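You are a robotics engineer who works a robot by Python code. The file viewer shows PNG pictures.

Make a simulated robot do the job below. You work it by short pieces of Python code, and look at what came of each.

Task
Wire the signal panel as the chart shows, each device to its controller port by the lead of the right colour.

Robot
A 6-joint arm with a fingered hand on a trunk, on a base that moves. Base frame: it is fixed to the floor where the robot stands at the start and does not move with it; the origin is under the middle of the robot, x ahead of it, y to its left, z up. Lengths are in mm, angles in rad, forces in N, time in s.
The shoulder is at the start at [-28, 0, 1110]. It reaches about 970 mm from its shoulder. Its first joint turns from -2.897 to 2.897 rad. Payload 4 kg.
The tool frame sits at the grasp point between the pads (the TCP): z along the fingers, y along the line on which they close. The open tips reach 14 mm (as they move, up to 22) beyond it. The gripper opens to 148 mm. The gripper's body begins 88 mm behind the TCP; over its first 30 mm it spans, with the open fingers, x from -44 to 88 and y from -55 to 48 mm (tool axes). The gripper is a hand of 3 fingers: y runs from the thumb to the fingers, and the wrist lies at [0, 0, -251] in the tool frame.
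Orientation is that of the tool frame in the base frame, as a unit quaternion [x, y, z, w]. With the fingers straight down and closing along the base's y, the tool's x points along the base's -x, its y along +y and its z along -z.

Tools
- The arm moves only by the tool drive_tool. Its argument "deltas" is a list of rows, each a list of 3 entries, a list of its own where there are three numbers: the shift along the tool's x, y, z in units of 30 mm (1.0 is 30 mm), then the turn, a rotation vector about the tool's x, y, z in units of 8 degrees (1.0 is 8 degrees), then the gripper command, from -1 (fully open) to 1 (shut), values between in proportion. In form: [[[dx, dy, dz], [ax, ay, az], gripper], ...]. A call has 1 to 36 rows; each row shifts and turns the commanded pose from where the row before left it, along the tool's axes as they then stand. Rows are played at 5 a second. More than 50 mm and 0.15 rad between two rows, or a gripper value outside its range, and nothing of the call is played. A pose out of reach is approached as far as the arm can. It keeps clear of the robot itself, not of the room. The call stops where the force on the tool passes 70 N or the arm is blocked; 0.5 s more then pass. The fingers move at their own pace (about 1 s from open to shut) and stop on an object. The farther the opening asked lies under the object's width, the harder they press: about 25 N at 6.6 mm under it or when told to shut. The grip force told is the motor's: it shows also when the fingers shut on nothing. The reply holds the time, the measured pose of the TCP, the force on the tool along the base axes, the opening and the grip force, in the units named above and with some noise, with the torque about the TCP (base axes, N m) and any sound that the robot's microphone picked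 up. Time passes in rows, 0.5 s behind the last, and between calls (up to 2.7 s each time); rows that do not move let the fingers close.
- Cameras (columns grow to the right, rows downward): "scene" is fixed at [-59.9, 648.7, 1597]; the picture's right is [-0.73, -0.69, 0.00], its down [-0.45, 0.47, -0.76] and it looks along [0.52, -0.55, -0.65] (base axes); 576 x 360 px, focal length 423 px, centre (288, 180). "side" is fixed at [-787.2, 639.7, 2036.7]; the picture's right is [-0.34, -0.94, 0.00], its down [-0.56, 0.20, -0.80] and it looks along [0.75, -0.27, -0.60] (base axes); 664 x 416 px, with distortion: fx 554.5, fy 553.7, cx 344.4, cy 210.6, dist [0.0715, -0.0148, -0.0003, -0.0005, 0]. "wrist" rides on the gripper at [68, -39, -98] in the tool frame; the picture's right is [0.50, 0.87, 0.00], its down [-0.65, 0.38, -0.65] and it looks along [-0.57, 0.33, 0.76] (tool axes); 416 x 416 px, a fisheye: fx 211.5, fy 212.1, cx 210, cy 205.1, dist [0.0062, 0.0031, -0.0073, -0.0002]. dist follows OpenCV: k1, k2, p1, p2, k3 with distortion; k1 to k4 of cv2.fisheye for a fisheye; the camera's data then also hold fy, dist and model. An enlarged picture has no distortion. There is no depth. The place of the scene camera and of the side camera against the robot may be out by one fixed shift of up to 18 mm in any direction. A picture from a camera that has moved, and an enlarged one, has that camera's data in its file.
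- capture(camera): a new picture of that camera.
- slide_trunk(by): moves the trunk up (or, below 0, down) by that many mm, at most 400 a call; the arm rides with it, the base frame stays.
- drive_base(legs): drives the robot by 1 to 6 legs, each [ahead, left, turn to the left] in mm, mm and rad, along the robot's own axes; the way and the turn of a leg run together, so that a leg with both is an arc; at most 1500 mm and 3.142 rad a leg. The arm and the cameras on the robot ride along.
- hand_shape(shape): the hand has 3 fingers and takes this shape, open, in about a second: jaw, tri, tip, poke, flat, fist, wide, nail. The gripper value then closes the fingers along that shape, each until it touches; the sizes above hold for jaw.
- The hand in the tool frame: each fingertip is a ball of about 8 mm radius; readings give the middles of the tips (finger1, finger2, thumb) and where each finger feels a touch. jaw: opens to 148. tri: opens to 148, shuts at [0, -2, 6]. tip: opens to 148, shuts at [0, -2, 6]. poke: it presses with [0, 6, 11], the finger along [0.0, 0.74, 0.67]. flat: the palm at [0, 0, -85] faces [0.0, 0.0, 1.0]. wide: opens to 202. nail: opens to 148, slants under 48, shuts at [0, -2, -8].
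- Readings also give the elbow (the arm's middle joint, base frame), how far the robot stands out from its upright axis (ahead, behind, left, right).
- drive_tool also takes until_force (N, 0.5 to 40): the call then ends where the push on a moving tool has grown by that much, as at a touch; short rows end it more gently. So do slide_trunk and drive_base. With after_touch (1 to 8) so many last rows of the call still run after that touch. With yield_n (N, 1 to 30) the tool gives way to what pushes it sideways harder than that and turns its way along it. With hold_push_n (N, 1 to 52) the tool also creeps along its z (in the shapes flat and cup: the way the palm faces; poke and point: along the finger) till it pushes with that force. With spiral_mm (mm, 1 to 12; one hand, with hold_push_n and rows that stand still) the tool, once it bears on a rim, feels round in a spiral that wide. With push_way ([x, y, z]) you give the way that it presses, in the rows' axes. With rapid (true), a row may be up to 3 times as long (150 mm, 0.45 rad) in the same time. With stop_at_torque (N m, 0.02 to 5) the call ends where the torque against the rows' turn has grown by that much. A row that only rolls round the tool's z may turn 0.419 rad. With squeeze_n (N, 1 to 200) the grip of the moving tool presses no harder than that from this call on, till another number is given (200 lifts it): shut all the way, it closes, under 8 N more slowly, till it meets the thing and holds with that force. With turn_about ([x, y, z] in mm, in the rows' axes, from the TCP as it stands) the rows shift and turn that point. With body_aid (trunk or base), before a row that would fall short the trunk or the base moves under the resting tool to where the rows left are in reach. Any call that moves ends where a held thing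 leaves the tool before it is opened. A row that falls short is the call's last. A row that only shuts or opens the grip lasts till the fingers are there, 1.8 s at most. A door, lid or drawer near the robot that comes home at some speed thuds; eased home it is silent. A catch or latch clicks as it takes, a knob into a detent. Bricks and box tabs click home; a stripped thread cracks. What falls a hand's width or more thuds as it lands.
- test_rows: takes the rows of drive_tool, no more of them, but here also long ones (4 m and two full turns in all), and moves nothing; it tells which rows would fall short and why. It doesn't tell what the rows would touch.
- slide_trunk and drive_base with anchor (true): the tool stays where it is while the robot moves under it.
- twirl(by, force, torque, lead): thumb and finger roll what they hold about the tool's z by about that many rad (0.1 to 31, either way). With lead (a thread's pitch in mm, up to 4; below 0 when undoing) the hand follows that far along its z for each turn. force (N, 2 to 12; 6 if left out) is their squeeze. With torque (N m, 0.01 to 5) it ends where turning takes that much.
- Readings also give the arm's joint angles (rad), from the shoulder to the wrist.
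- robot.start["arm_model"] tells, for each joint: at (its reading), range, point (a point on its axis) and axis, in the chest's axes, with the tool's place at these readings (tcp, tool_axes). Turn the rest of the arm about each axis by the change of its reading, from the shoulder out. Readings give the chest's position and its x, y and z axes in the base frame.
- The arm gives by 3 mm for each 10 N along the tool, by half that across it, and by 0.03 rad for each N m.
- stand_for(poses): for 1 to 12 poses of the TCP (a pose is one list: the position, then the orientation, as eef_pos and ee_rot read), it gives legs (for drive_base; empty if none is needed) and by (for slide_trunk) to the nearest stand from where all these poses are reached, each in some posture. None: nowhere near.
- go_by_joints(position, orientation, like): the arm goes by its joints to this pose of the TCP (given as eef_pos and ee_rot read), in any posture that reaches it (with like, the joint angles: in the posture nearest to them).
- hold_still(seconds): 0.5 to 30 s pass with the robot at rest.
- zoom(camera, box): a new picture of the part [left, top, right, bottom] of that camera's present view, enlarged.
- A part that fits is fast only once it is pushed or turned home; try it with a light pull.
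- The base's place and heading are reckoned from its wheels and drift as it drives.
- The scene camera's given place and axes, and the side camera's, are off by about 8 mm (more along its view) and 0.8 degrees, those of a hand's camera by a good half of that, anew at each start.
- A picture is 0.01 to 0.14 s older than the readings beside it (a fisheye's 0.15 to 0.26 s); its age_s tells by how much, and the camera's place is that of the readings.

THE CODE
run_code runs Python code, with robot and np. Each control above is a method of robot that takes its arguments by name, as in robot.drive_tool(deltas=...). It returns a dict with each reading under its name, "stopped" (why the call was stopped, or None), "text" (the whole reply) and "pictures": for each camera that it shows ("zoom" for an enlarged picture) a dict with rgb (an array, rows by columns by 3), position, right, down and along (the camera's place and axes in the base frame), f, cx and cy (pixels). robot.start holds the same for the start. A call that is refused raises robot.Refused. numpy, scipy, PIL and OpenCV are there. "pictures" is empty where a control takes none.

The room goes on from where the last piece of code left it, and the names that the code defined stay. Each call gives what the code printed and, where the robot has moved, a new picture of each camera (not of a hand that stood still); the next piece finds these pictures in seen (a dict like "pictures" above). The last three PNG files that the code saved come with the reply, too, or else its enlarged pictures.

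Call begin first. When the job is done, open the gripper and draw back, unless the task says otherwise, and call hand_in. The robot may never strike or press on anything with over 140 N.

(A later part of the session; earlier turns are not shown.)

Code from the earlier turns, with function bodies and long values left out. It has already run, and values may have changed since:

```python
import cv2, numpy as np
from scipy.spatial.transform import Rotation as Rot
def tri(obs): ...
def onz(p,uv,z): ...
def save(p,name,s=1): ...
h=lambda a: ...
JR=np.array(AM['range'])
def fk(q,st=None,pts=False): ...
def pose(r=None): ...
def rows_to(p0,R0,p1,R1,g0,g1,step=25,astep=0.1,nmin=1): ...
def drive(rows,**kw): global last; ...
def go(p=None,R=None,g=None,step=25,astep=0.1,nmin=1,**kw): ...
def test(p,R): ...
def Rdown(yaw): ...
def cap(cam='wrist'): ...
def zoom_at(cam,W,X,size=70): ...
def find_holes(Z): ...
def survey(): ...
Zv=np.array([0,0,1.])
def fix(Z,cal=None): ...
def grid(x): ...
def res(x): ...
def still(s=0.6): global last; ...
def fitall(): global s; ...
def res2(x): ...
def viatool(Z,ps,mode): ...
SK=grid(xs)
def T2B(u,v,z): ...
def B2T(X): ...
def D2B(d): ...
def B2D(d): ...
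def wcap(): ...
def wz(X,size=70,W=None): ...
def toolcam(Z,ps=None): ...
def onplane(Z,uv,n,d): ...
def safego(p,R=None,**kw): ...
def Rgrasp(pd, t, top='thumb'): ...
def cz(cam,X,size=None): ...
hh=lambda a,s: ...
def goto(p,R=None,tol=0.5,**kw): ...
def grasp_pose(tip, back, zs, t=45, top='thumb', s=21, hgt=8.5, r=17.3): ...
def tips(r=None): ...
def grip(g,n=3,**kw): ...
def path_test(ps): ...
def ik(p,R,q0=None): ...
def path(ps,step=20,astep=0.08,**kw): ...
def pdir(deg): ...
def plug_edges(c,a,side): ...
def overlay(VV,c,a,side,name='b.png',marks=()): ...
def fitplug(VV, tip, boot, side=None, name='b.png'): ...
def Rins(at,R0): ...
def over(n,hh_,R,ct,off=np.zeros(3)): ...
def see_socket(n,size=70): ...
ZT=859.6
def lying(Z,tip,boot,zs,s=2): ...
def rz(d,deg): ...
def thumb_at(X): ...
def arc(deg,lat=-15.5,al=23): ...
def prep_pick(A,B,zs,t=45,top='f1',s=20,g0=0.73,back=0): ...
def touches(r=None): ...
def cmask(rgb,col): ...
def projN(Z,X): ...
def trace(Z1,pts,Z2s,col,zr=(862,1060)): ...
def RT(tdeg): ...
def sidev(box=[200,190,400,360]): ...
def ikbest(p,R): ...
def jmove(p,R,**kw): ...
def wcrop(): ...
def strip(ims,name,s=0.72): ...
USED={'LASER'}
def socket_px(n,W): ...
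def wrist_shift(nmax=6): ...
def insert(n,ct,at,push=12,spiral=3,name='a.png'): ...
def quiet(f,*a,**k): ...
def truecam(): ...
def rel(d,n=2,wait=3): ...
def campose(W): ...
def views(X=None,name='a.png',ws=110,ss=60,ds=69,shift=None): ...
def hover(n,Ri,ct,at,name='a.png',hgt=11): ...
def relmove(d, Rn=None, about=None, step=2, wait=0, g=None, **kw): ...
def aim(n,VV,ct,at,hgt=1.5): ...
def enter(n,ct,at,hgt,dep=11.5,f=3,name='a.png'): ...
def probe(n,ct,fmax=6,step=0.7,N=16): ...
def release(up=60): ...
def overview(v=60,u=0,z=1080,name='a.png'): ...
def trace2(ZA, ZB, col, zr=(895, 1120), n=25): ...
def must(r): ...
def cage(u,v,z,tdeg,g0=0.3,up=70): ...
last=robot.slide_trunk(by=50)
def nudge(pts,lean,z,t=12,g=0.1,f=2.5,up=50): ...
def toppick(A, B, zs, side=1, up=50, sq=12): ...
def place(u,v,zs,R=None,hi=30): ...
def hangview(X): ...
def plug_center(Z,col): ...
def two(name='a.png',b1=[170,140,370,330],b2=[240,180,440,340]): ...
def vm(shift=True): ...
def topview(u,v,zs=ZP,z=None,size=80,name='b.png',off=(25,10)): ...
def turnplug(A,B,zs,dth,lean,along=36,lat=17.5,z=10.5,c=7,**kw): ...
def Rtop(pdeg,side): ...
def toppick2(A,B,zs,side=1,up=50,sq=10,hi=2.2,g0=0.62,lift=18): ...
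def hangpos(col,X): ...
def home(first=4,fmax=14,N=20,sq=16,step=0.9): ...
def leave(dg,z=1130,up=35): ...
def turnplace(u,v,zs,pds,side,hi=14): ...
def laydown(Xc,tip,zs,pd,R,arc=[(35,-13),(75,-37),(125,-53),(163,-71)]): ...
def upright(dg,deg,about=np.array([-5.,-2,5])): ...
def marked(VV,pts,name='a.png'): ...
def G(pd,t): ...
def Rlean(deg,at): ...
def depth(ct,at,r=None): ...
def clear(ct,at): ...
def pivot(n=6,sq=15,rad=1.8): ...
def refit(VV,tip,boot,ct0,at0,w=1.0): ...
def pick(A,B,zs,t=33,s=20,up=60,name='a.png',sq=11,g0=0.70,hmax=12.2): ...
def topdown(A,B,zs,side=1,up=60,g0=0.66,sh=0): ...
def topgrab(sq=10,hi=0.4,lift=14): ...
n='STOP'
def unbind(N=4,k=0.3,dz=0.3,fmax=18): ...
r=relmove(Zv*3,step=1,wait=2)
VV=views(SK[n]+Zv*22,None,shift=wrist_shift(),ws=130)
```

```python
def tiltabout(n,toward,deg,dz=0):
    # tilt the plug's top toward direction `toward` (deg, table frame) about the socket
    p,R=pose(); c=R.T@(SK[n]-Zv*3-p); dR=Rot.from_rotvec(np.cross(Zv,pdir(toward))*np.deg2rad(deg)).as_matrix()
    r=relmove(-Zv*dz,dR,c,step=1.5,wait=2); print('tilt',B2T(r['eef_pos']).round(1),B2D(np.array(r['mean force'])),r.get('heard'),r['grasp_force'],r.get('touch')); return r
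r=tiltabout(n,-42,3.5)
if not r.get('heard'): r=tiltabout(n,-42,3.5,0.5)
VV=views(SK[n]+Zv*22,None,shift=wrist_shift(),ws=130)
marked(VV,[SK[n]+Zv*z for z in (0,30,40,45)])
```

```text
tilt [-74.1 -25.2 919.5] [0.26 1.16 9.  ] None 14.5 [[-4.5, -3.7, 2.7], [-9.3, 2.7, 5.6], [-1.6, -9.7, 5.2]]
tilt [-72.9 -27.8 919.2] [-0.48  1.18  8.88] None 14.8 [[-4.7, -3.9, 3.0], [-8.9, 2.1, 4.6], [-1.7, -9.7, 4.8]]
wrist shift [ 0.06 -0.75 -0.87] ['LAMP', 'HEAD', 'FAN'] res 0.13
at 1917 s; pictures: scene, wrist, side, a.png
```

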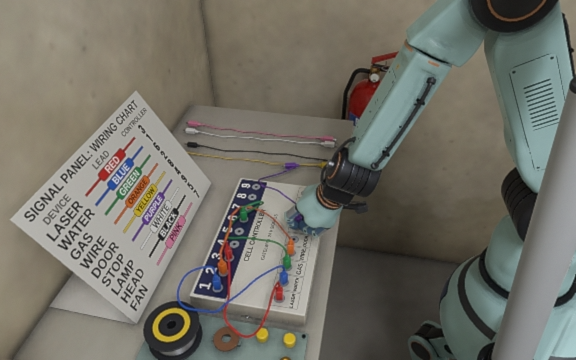

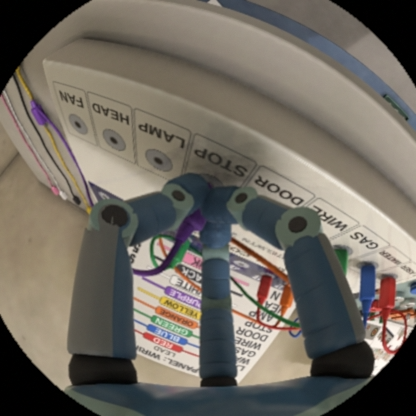

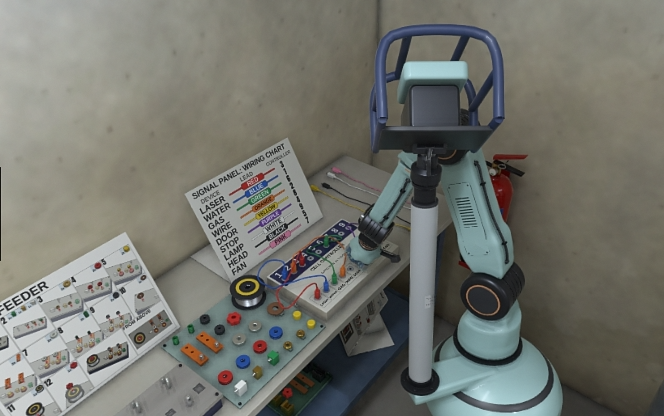

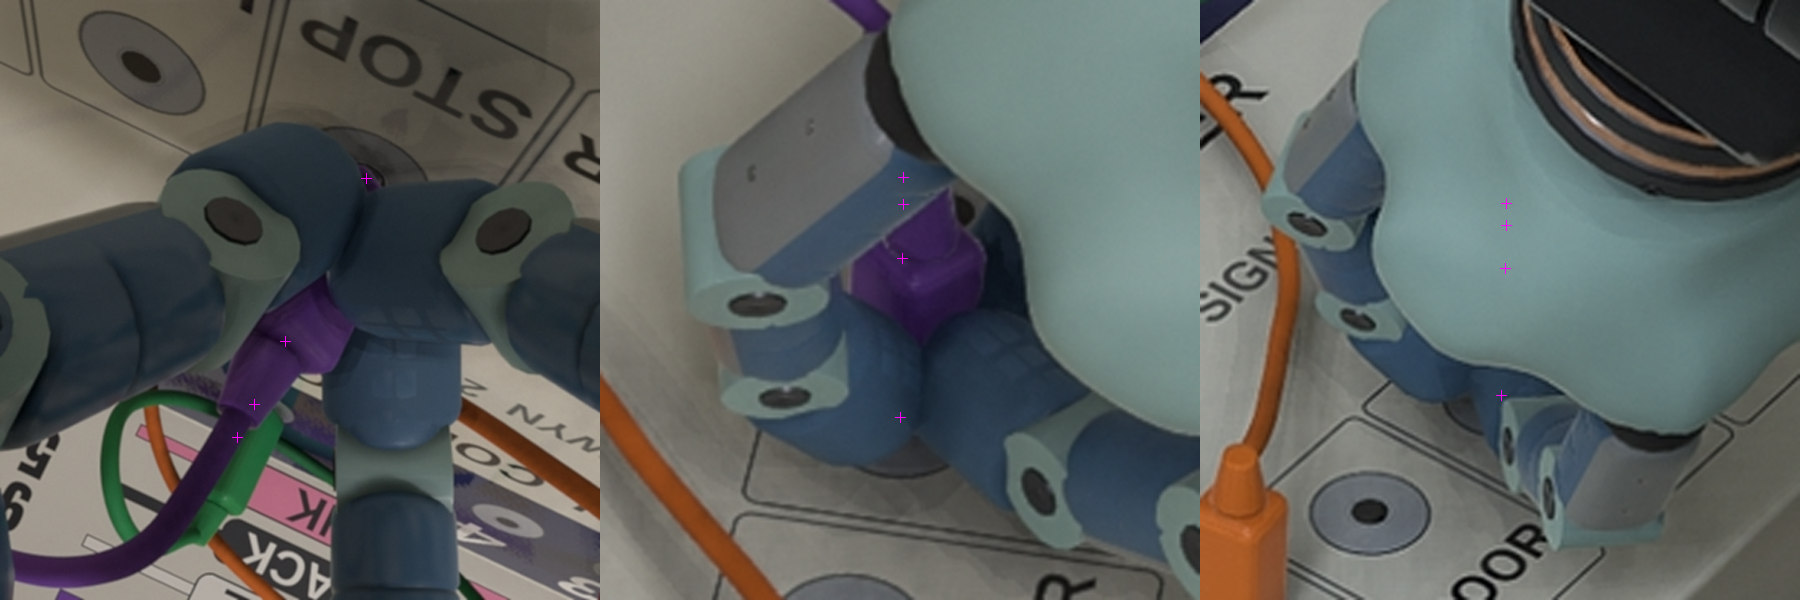

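```python
r=tiltabout(n,18,5,0.3)
if not r.get('heard'): hd=home(first=2,sq=15,fmax=15,N=6)
VV=views(SK[n]+Zv*22,None,shift=wrist_shift(),ws=130)
marked(VV,[SK[n]+Zv*z for z in (0,30,40,45)])
```

```text
tilt [-72.3 -27.  920.6] [-0.35  0.9   7.81] None 14.7 [[-5.7, -3.0, 3.2], [-8.8, 2.1, 5.2], [-2.1, -9.4, 4.2]]
first -2.7 [-0.6   1.11  8.87] None 15.0 [[-4.7, -2.6, 2.9], [-8.4, 2.0, 5.2], [-1.6, -10.5, 5.2]]
0 -4.4 [-0.23  1.29  8.75] snap 14.5 [[-4.7, -2.6, 2.5], [-8.6, 1.8, 5.2], [-1.8, -10.2, 4.6]]
wrist shift [-0.54  0.08  0.02] ['LAMP', 'HEAD', 'FAN'] res 0.15
at 1921 s; pictures: scene, wrist, side, a.png
```

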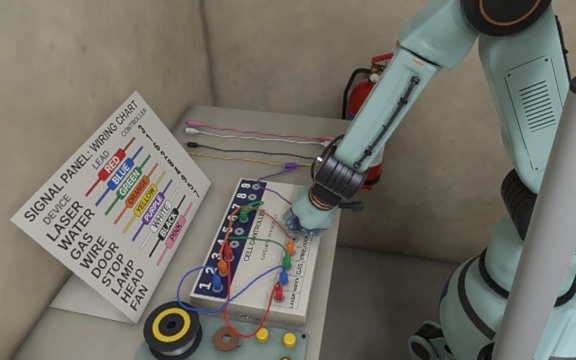

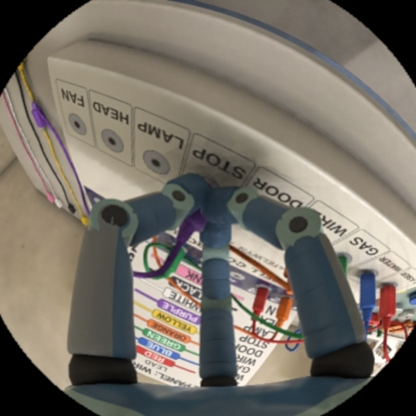

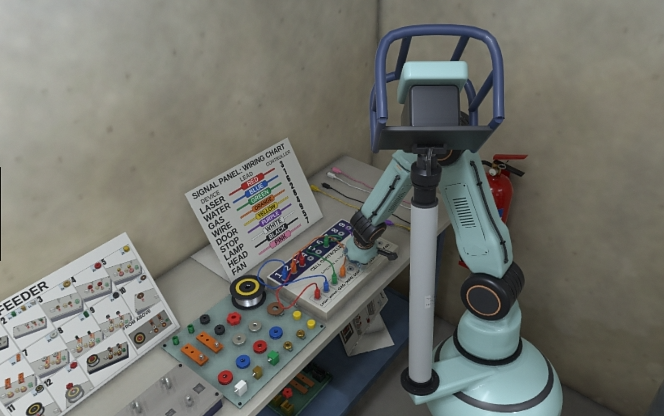

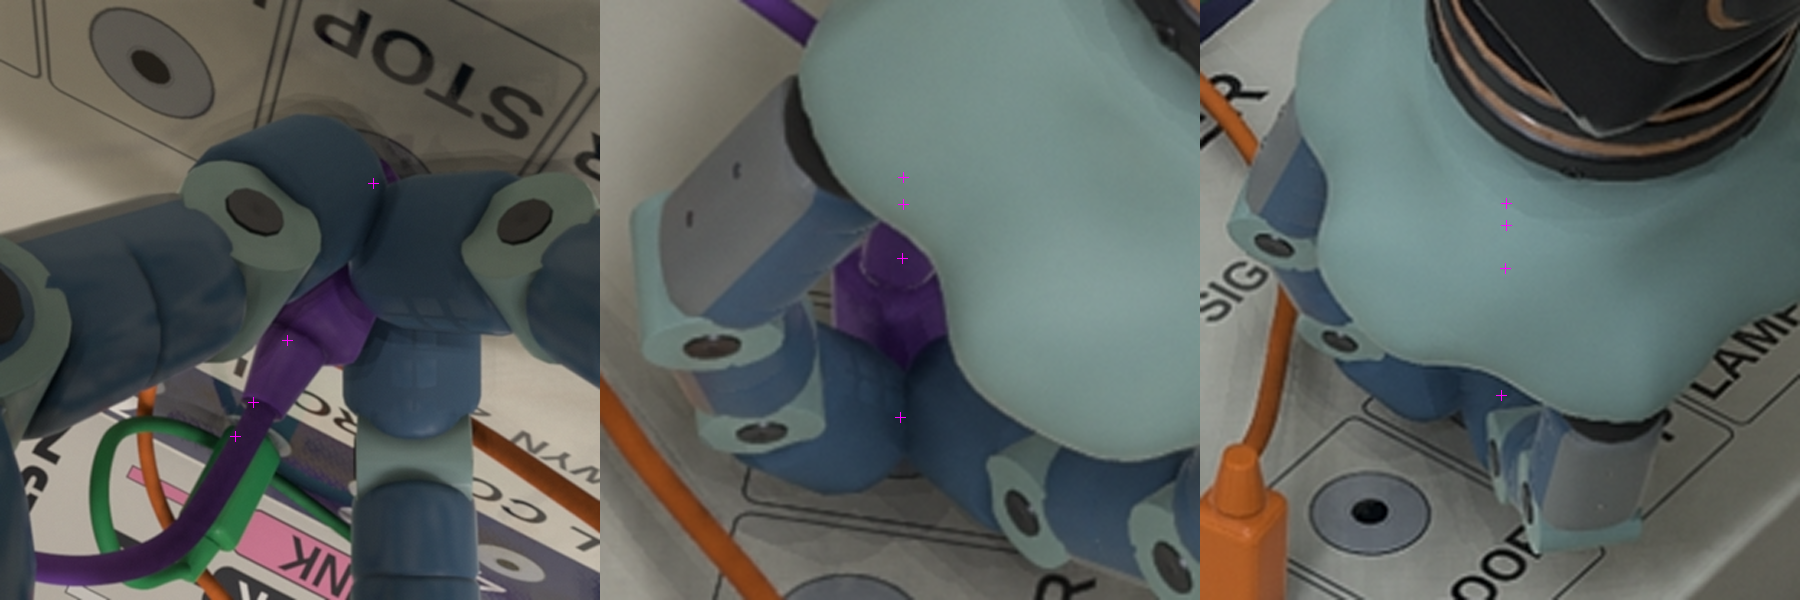

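```python
USED.add('STOP'); r=leave(138)
Z=topview(-10,-250,ZT,z=1080,size=200,off=(30,20))
```

```text
eased [-0.48, 0.67, 3.36] None
0.0 [[13.0, 7.5, 4.3], [-15.6, 10.1, 6.3], [0.0, -18.4, 6.6]] [[16.1, 9.1, 11.2], None, None] [0.12, 0.13, 2.07] None
[[19.1, 15.0, 16.2], None, None] None
None None
None None
at 1941 s; pictures: scene, wrist, side, b.png
```

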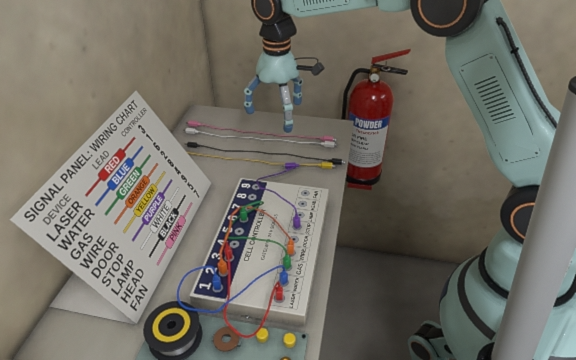

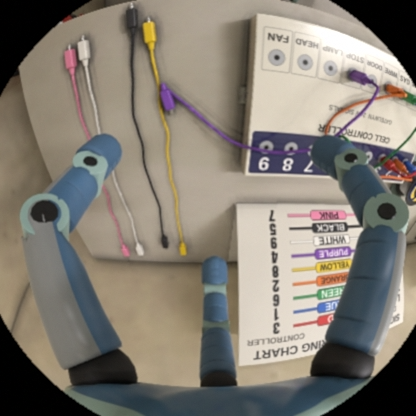

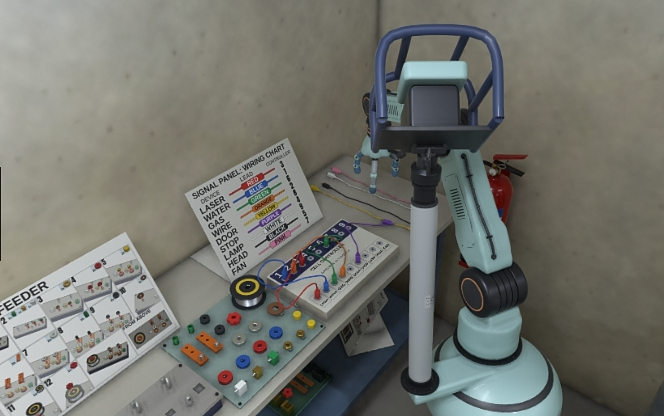

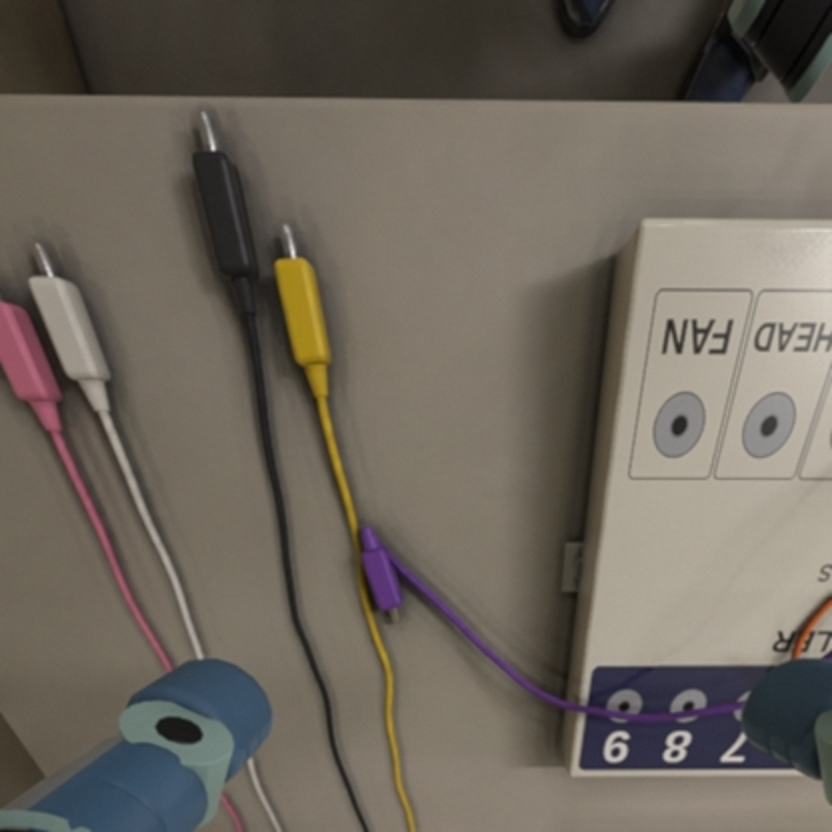

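```python
A,B=lying(Z,(395,622),(366,527),ZT)
c=B2T((A+B)/2)
Z=topview(c[0],c[1],ZT,z=ZT+140,size=90,off=(45,10))
two('a.png',b1=[220,120,340,220],b2=[320,180,430,270])
```

```text
tip [  22.9  -286.25  866.4 ] boot [ -24.04 -295.52  866.4 ] len 47.9 dir 11.2
at 1943 s; pictures: scene, wrist, side, b.png, a.png
```

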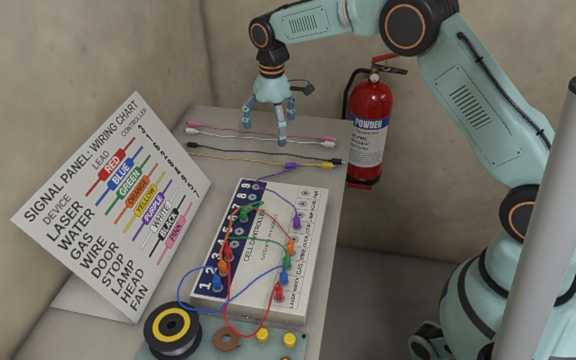

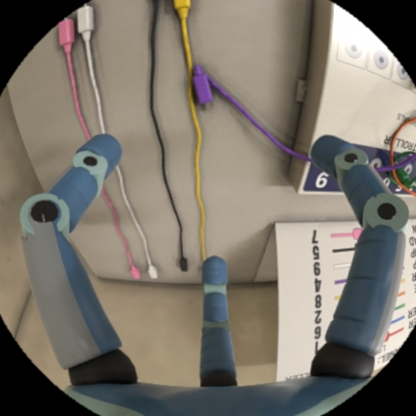

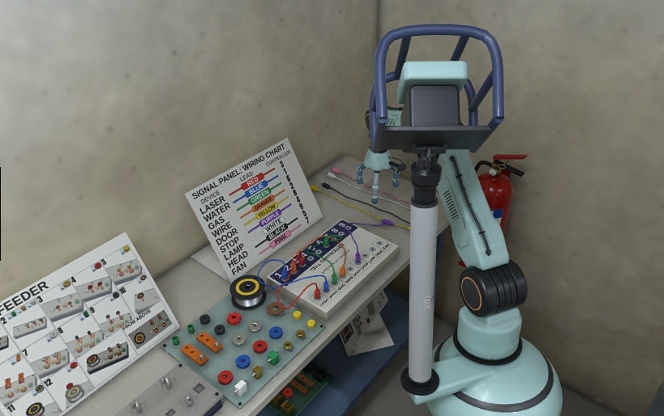

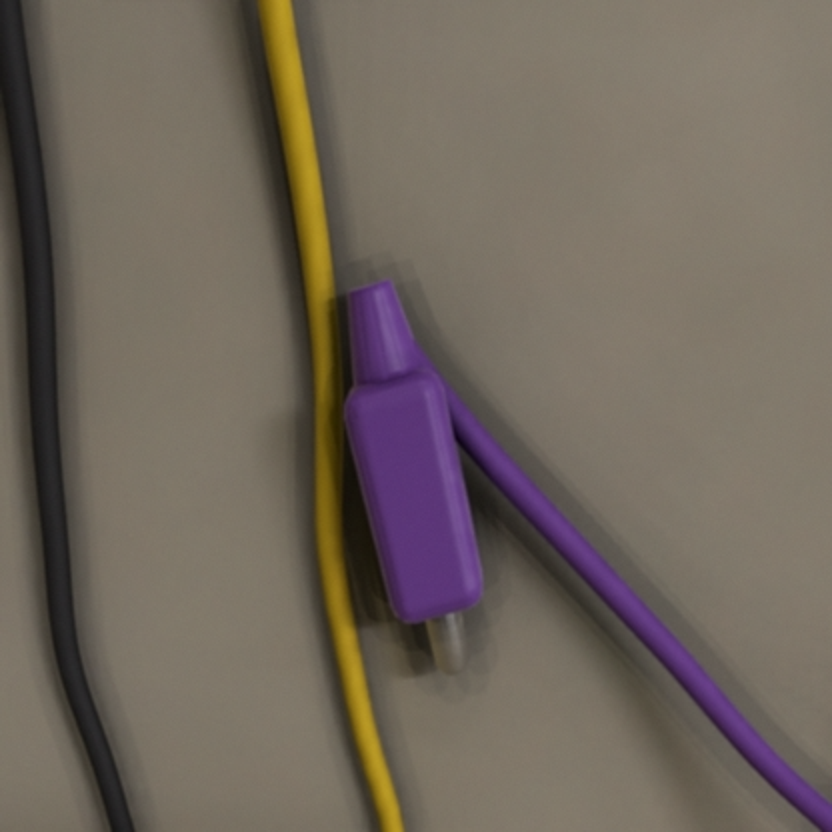

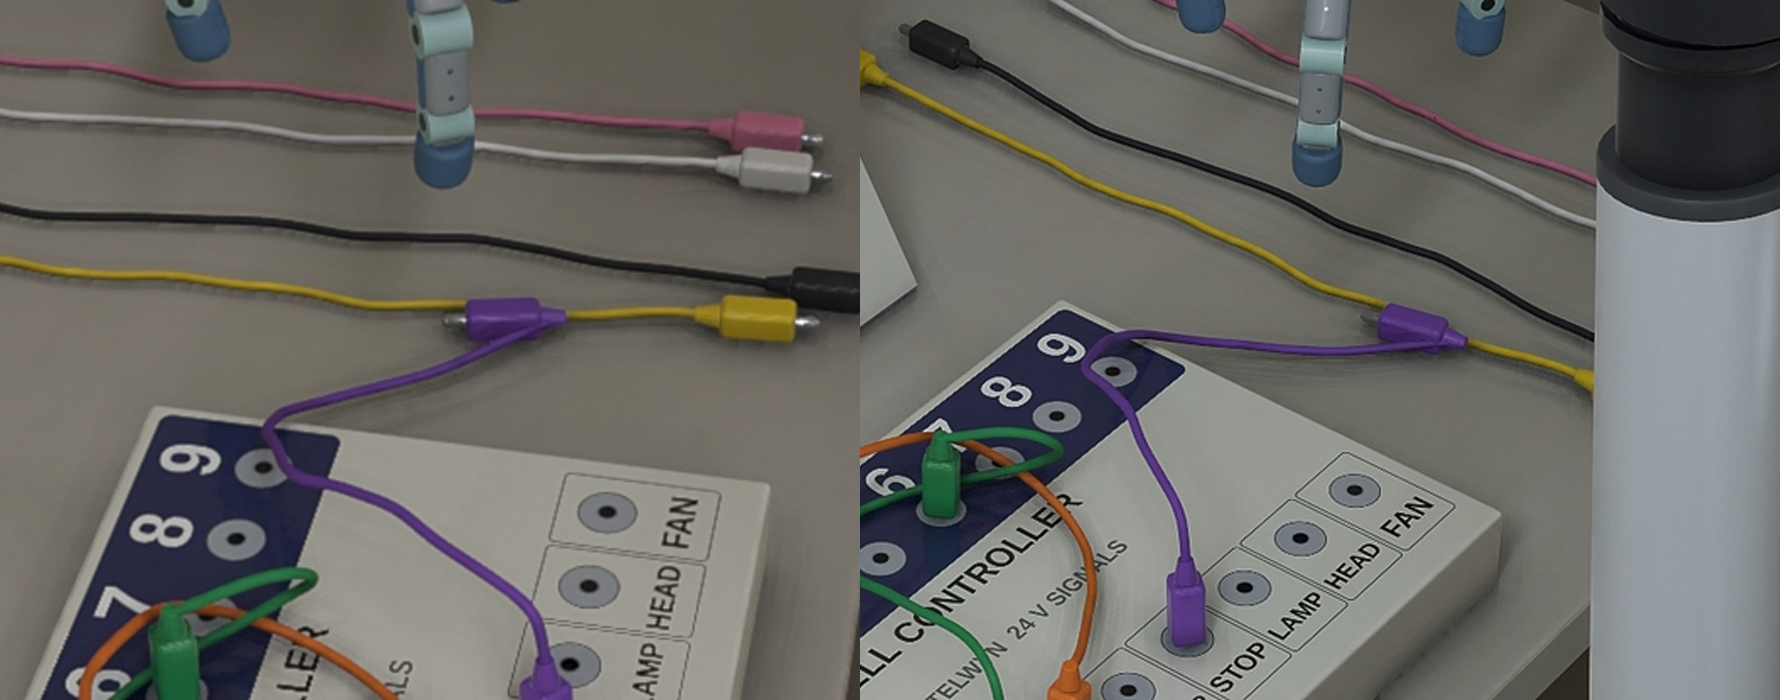

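```python
A,B=lying(Z,(452,674),(370,286),ZT)
for side in (1,-1):
    for d in (11,-30,-70,-100,-130):
        q,e=ikbest(T2B(0,-270,ZT+15),Rtop(d,side)); print(side,d,q,e)
print(last['joint angles'],JR[6])
for px in ((500,462),(600,570),(700,690),(820,815)):
    print(B2T(onz(Z,hh(px,2),ZT+10)))
for px in ((300,150),(325,400),(335,580),(385,800)):
    print('yellow',B2T(onz(Z,hh(px,2),ZT+2)))
```

```text
tip [  24.8  -287.06  866.4 ] boot [ -23.44 -297.75  866.4 ] len 49.4 dir 12.5
1 11 [-0.03  0.68  0.    1.51 -0.01  0.81  0.85] 0.0
1 -30 [-0.03  0.68  0.    1.51 -0.01  0.81  1.56] 0.0
1 -70 [-0.03  0.68  0.    1.51 -0.01  0.81  2.26] 0.0
1 -100 [-0.03  0.68  0.    1.51 -0.01  0.81  2.78] 0.0
1 -130 [-0.03  0.68  0.    1.51 -0.01  0.81 -2.98] 0.0
-1 11 [-0.03  0.68  0.    1.51 -0.01  0.81 -2.29] 0.0
-1 -30 [-0.03  0.68  0.    1.51 -0.01  0.81 -1.58] 0.0
-1 -70 [-0.03  0.68  0.    1.51 -0.01  0.81 -0.88] 0.0
-1 -100 [-0.03  0.68  0.    1.51 -0.01  0.81 -0.36] 0.0
-1 -130 [-0.03  0.68  0.    1.51 -0.01  0.81  0.17] 0.0
[-0.054, 0.625, 0.0, 1.21, -0.003, 1.157, -1.559] [-3.  3.]
[  -4.01 -280.16  869.6 ]
[   9.55 -265.14  869.6 ]
[  26.22 -248.38  869.6 ]
[  45.72 -226.16  869.6 ]
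yellow [ -37.06 -306.39  861.6 ]
yellow [ -10.31 -304.97  861.6 ]
yellow [  12.62 -304.98  861.6 ]
yellow [  46.18 -298.57  861.6 ]
at 1943 s; pictures: none, as the robot has not moved
```

```python
pd=(A-B)*[1,1,0]; pd/=np.linalg.norm(pd); R=Rtop(12.5,1); y=R[:,1]
pc=(A+B)/2+y*6.2; pc[2]=ZT+14.5+3.5
drive([[[0,0,0],[0,0,0],0.5]]*4+[[[0,0,0],[0,0,0],0.62]]*3)
must(jmove(pc+pd*23+Zv*60,R,astep=0.12)); r=safego(pc+pd*23+Zv*15,R,step=8,until_force=2.5); still(0.5)
r=go(pc+pd*23,R,step=2,until_force=2); print(tips(),touches()); a=wcrop()
r=go(pc+pd*3,R,step=2,until_force=2); print(tips(),touches()); b=wcrop()
strip([a,b],'b.png',1.5)
```

```text
[[  46.98 -301.17  871.52]
 [   9.78 -310.29  872.39]
 [  21.27 -273.14  872.09]] []
STOPPED: stopped in row 2: the force on the tool changed by as much as was asked; the commanded pose now lies on the row's line, as far along as the tool got
[[  45.35 -301.1   871.56]
 [   7.98 -309.96  871.63]
 [  19.47 -272.81  871.42]] []
at 1957 s; pictures: scene, wrist, side, b.png
```

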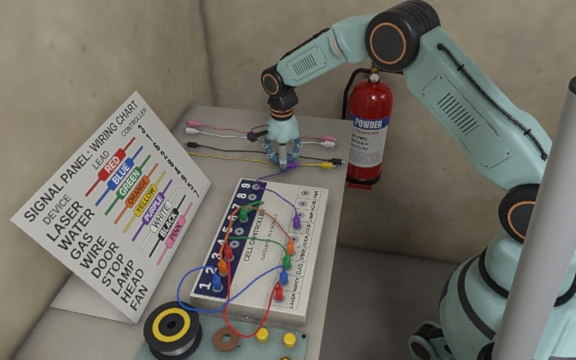

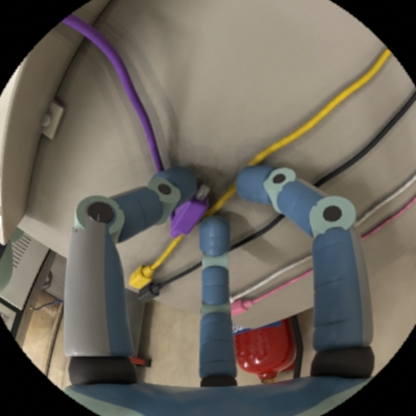

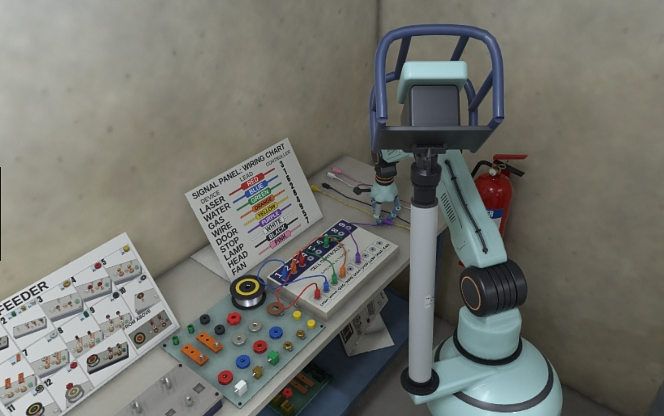

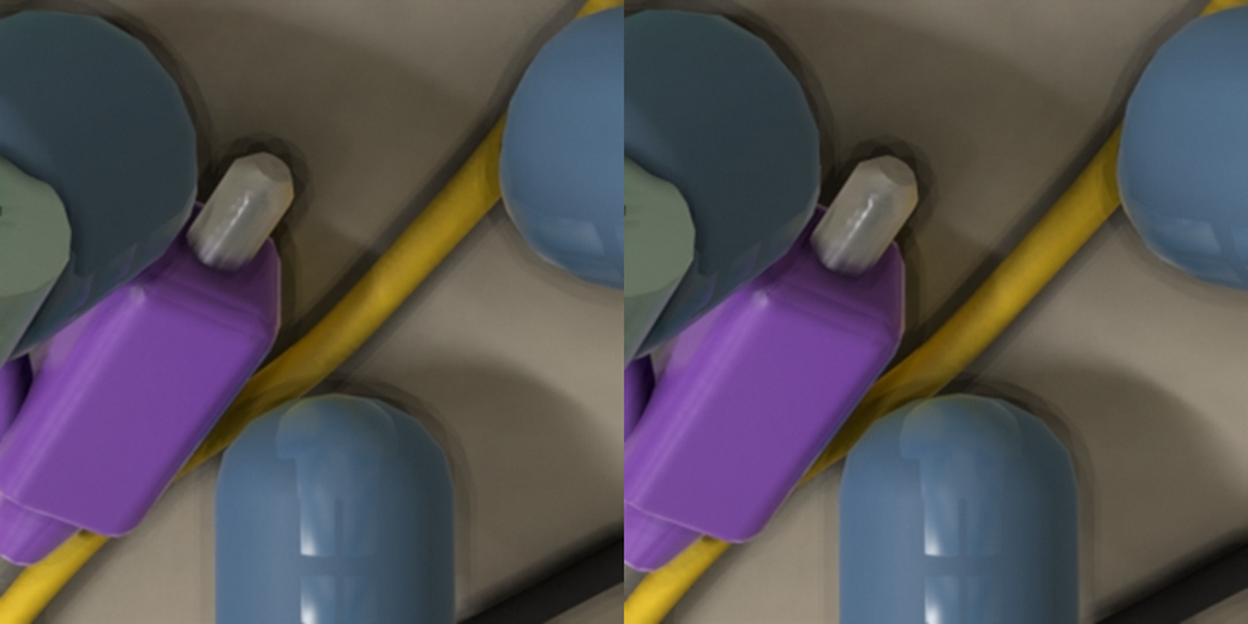

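```python
r=go(pc+pd*3,R,step=2,until_force=4); print(tips(),touches(),r['wrist_force']); b=wcrop()
save(b,'b.png',1.5)
```

```text
[[  25.03 -305.43  871.59]
 [ -11.77 -313.19  871.55]
 [  -0.04 -276.12  871.37]] [] [0.5, 1.3, 2.7]
at 1960 s; pictures: scene, wrist, side, b.png
```

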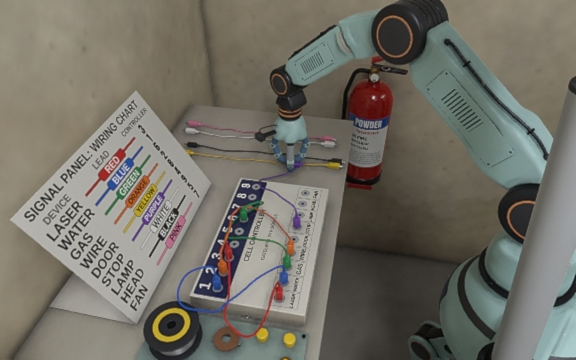

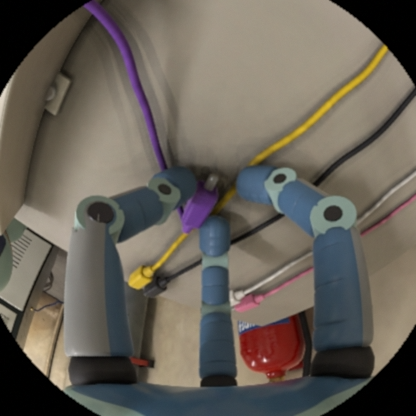

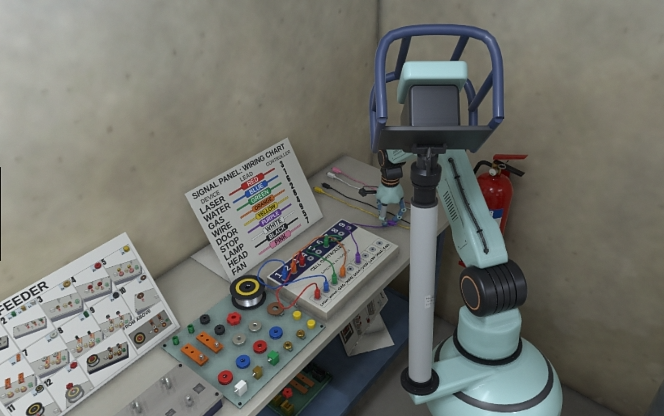

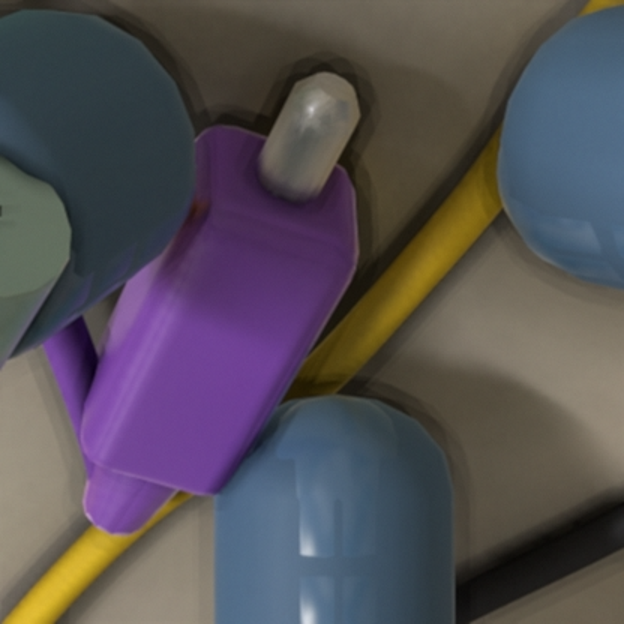

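```python
r=relmove(Zv*2,step=1,wait=3); print(tips(),r['mean force'])
W=wcap(); p,R=campose(W)
Z=wz(p+R[:,2]*12,110,W); save(Z,'b.png',2)
two('a.png',b1=[260,120,380,200],b2=[320,180,430,270])
```

```text
[[  26.52 -304.5   872.51]
 [ -11.25 -312.92  872.64]
 [   0.64 -275.9   872.36]] [0.09, 0.15, 0.0]
at 1961 s; pictures: scene, wrist, side, b.png, a.png
```

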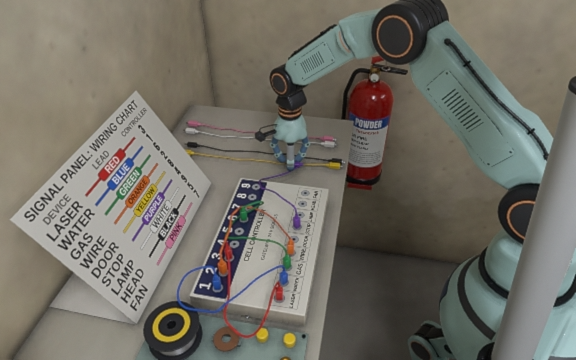

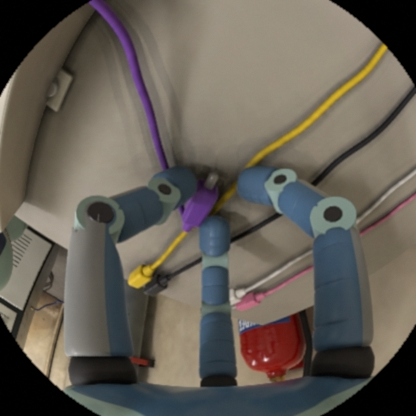

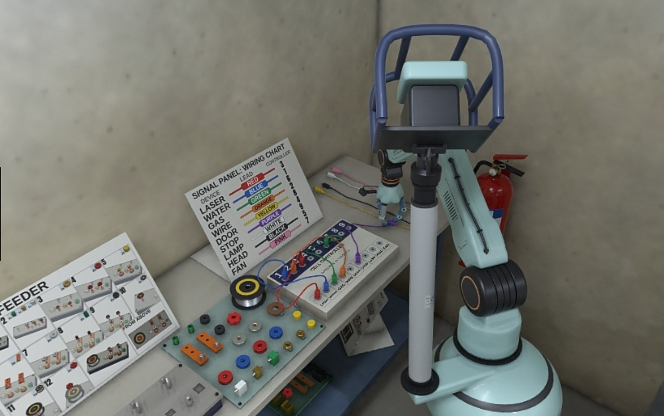

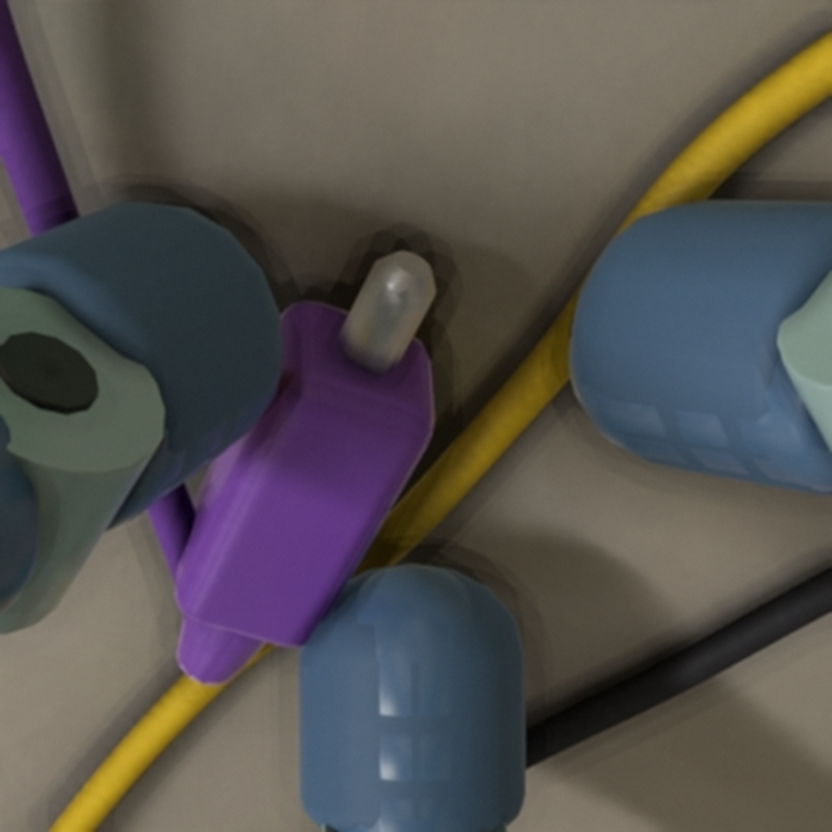

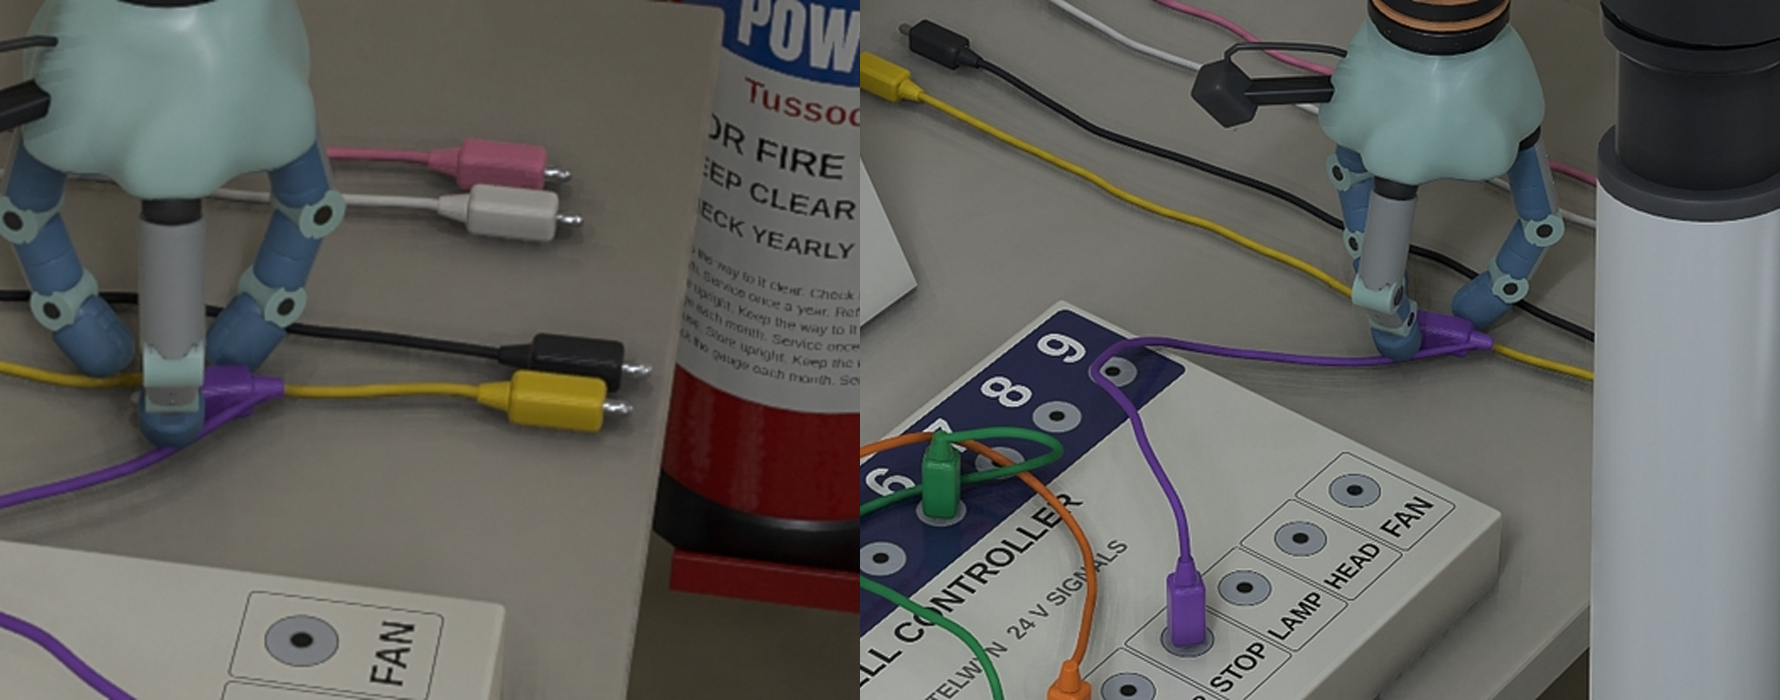

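```python
r=relmove(Zv*1,step=1,wait=1)
for g in (0.55,0.48,0.4,0.32,0.25):
    r=drive([[[0,0,0],[0,0,0],g]]*2)
print(tips(),touches(),r['mean force'])
W=wcap(); p,R=campose(W); a=wz(p+R[:,2]*12,150,W)['rgb']
r=drive([[[0,0,0],[0,0,0],0.6]]*5)
W=wcap(); p,R=campose(W); Z=wz(p+R[:,2]*12,150,W)
save(np.hstack([a,Z['rgb']]),'b.png',2)
```

```text
[[  38.48 -308.59  874.41]
 [ -22.19 -322.33  874.76]
 [  -2.95 -263.78  874.44]] [] [0.0, -0.09, 0.02]
at 1967 s; pictures: scene, wrist, side, b.png
```

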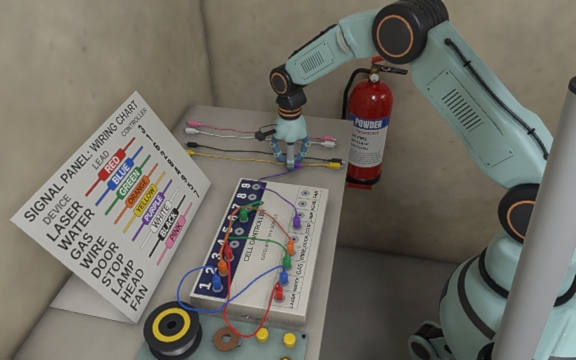

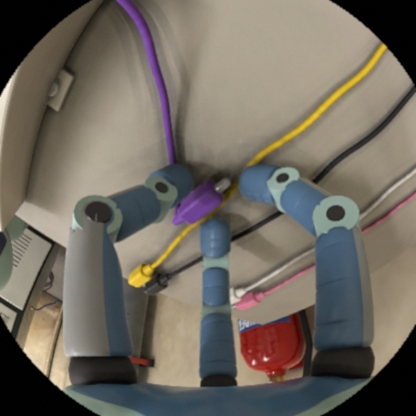

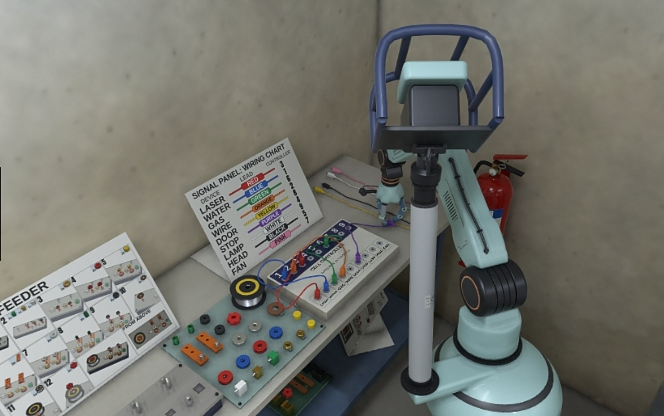

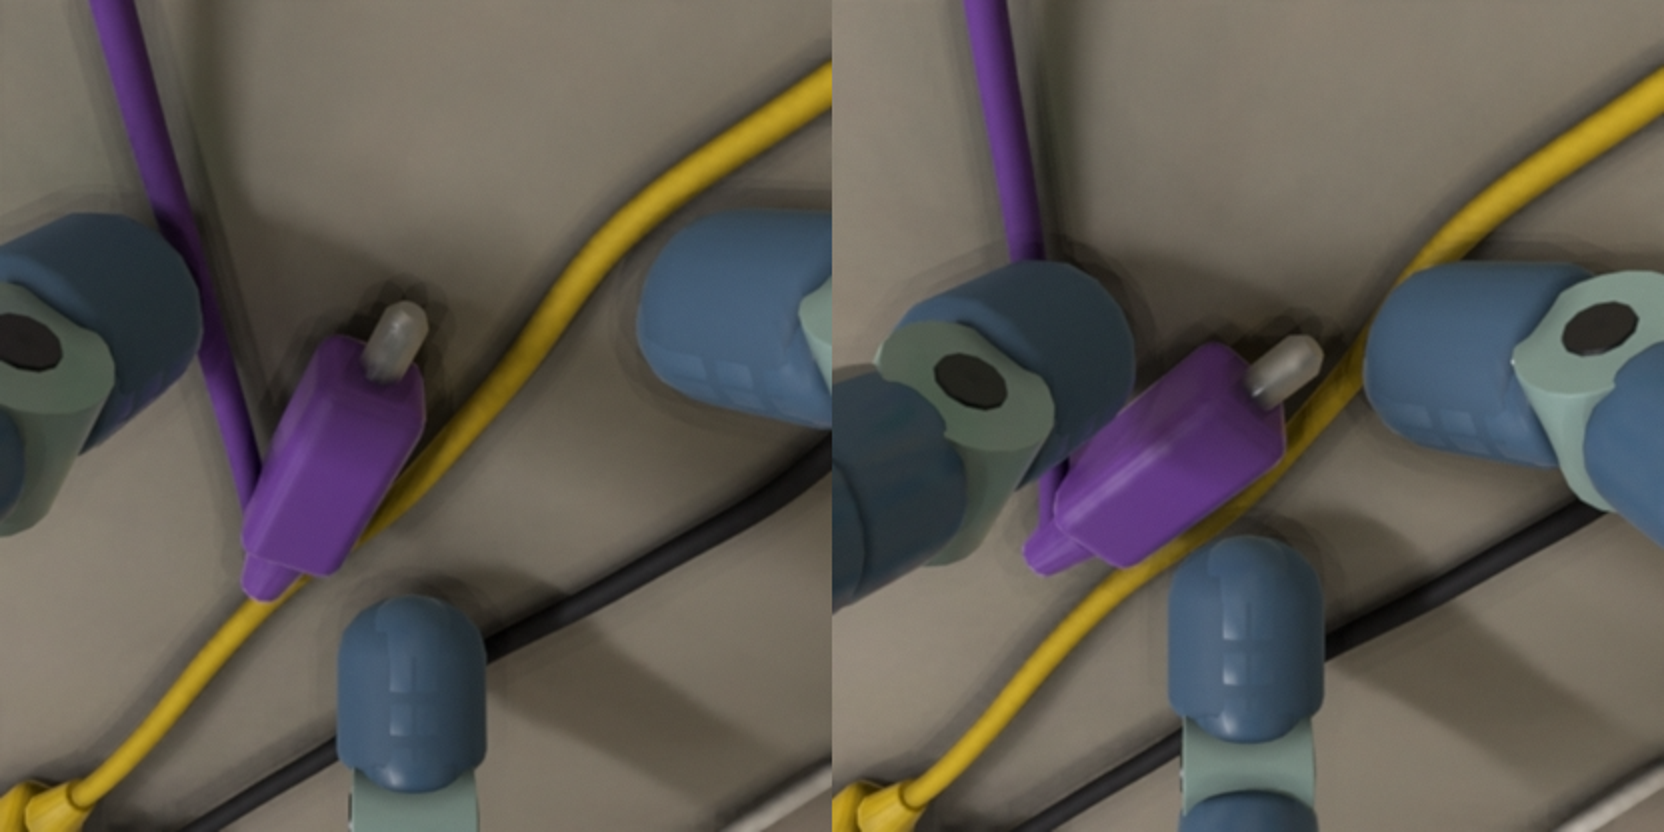

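```python
relmove(Zv*50,step=8,until_force=3)
W=wcap(); Z=wz(T2B(-8,-290,ZT+7),130,W); save(Z,'b.png',2)
```

```text
at 1969 s; pictures: scene, wrist, side, b.png
```

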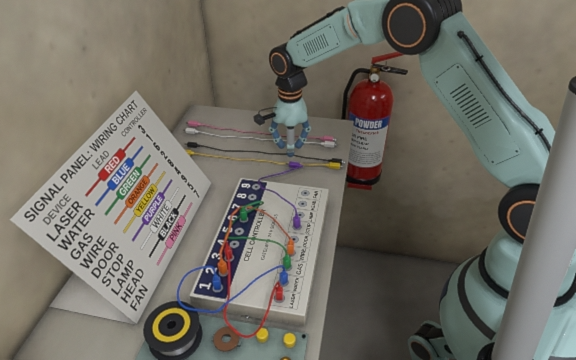

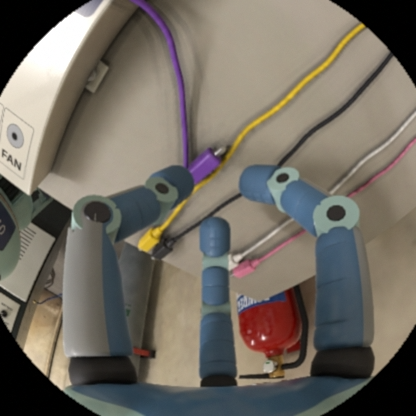

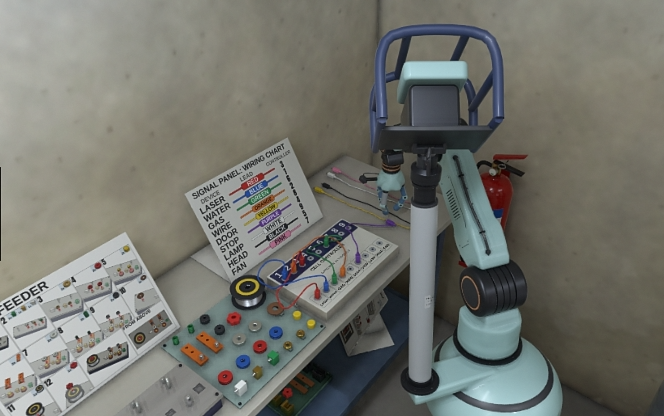

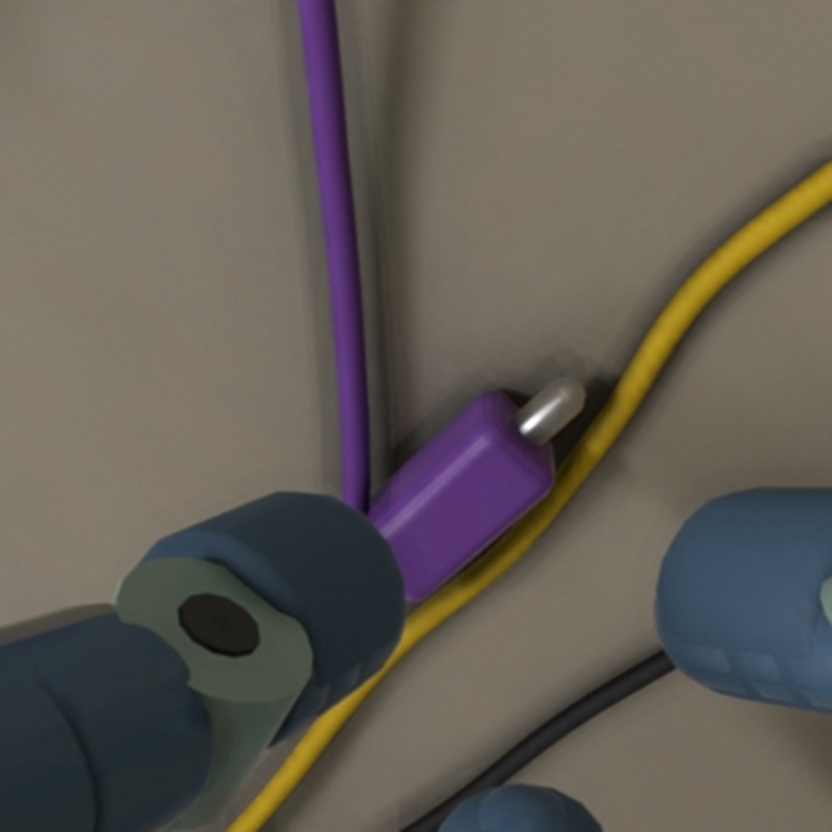

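```python
drive([[[0,0,0],[0,0,0],-0.3]]*6)
W=wcap(); Z=wz(T2B(-8,-290,ZT+7),130,W); save(Z,'b.png',2)
```

```text
at 1971 s; pictures: scene, wrist, side, b.png
```

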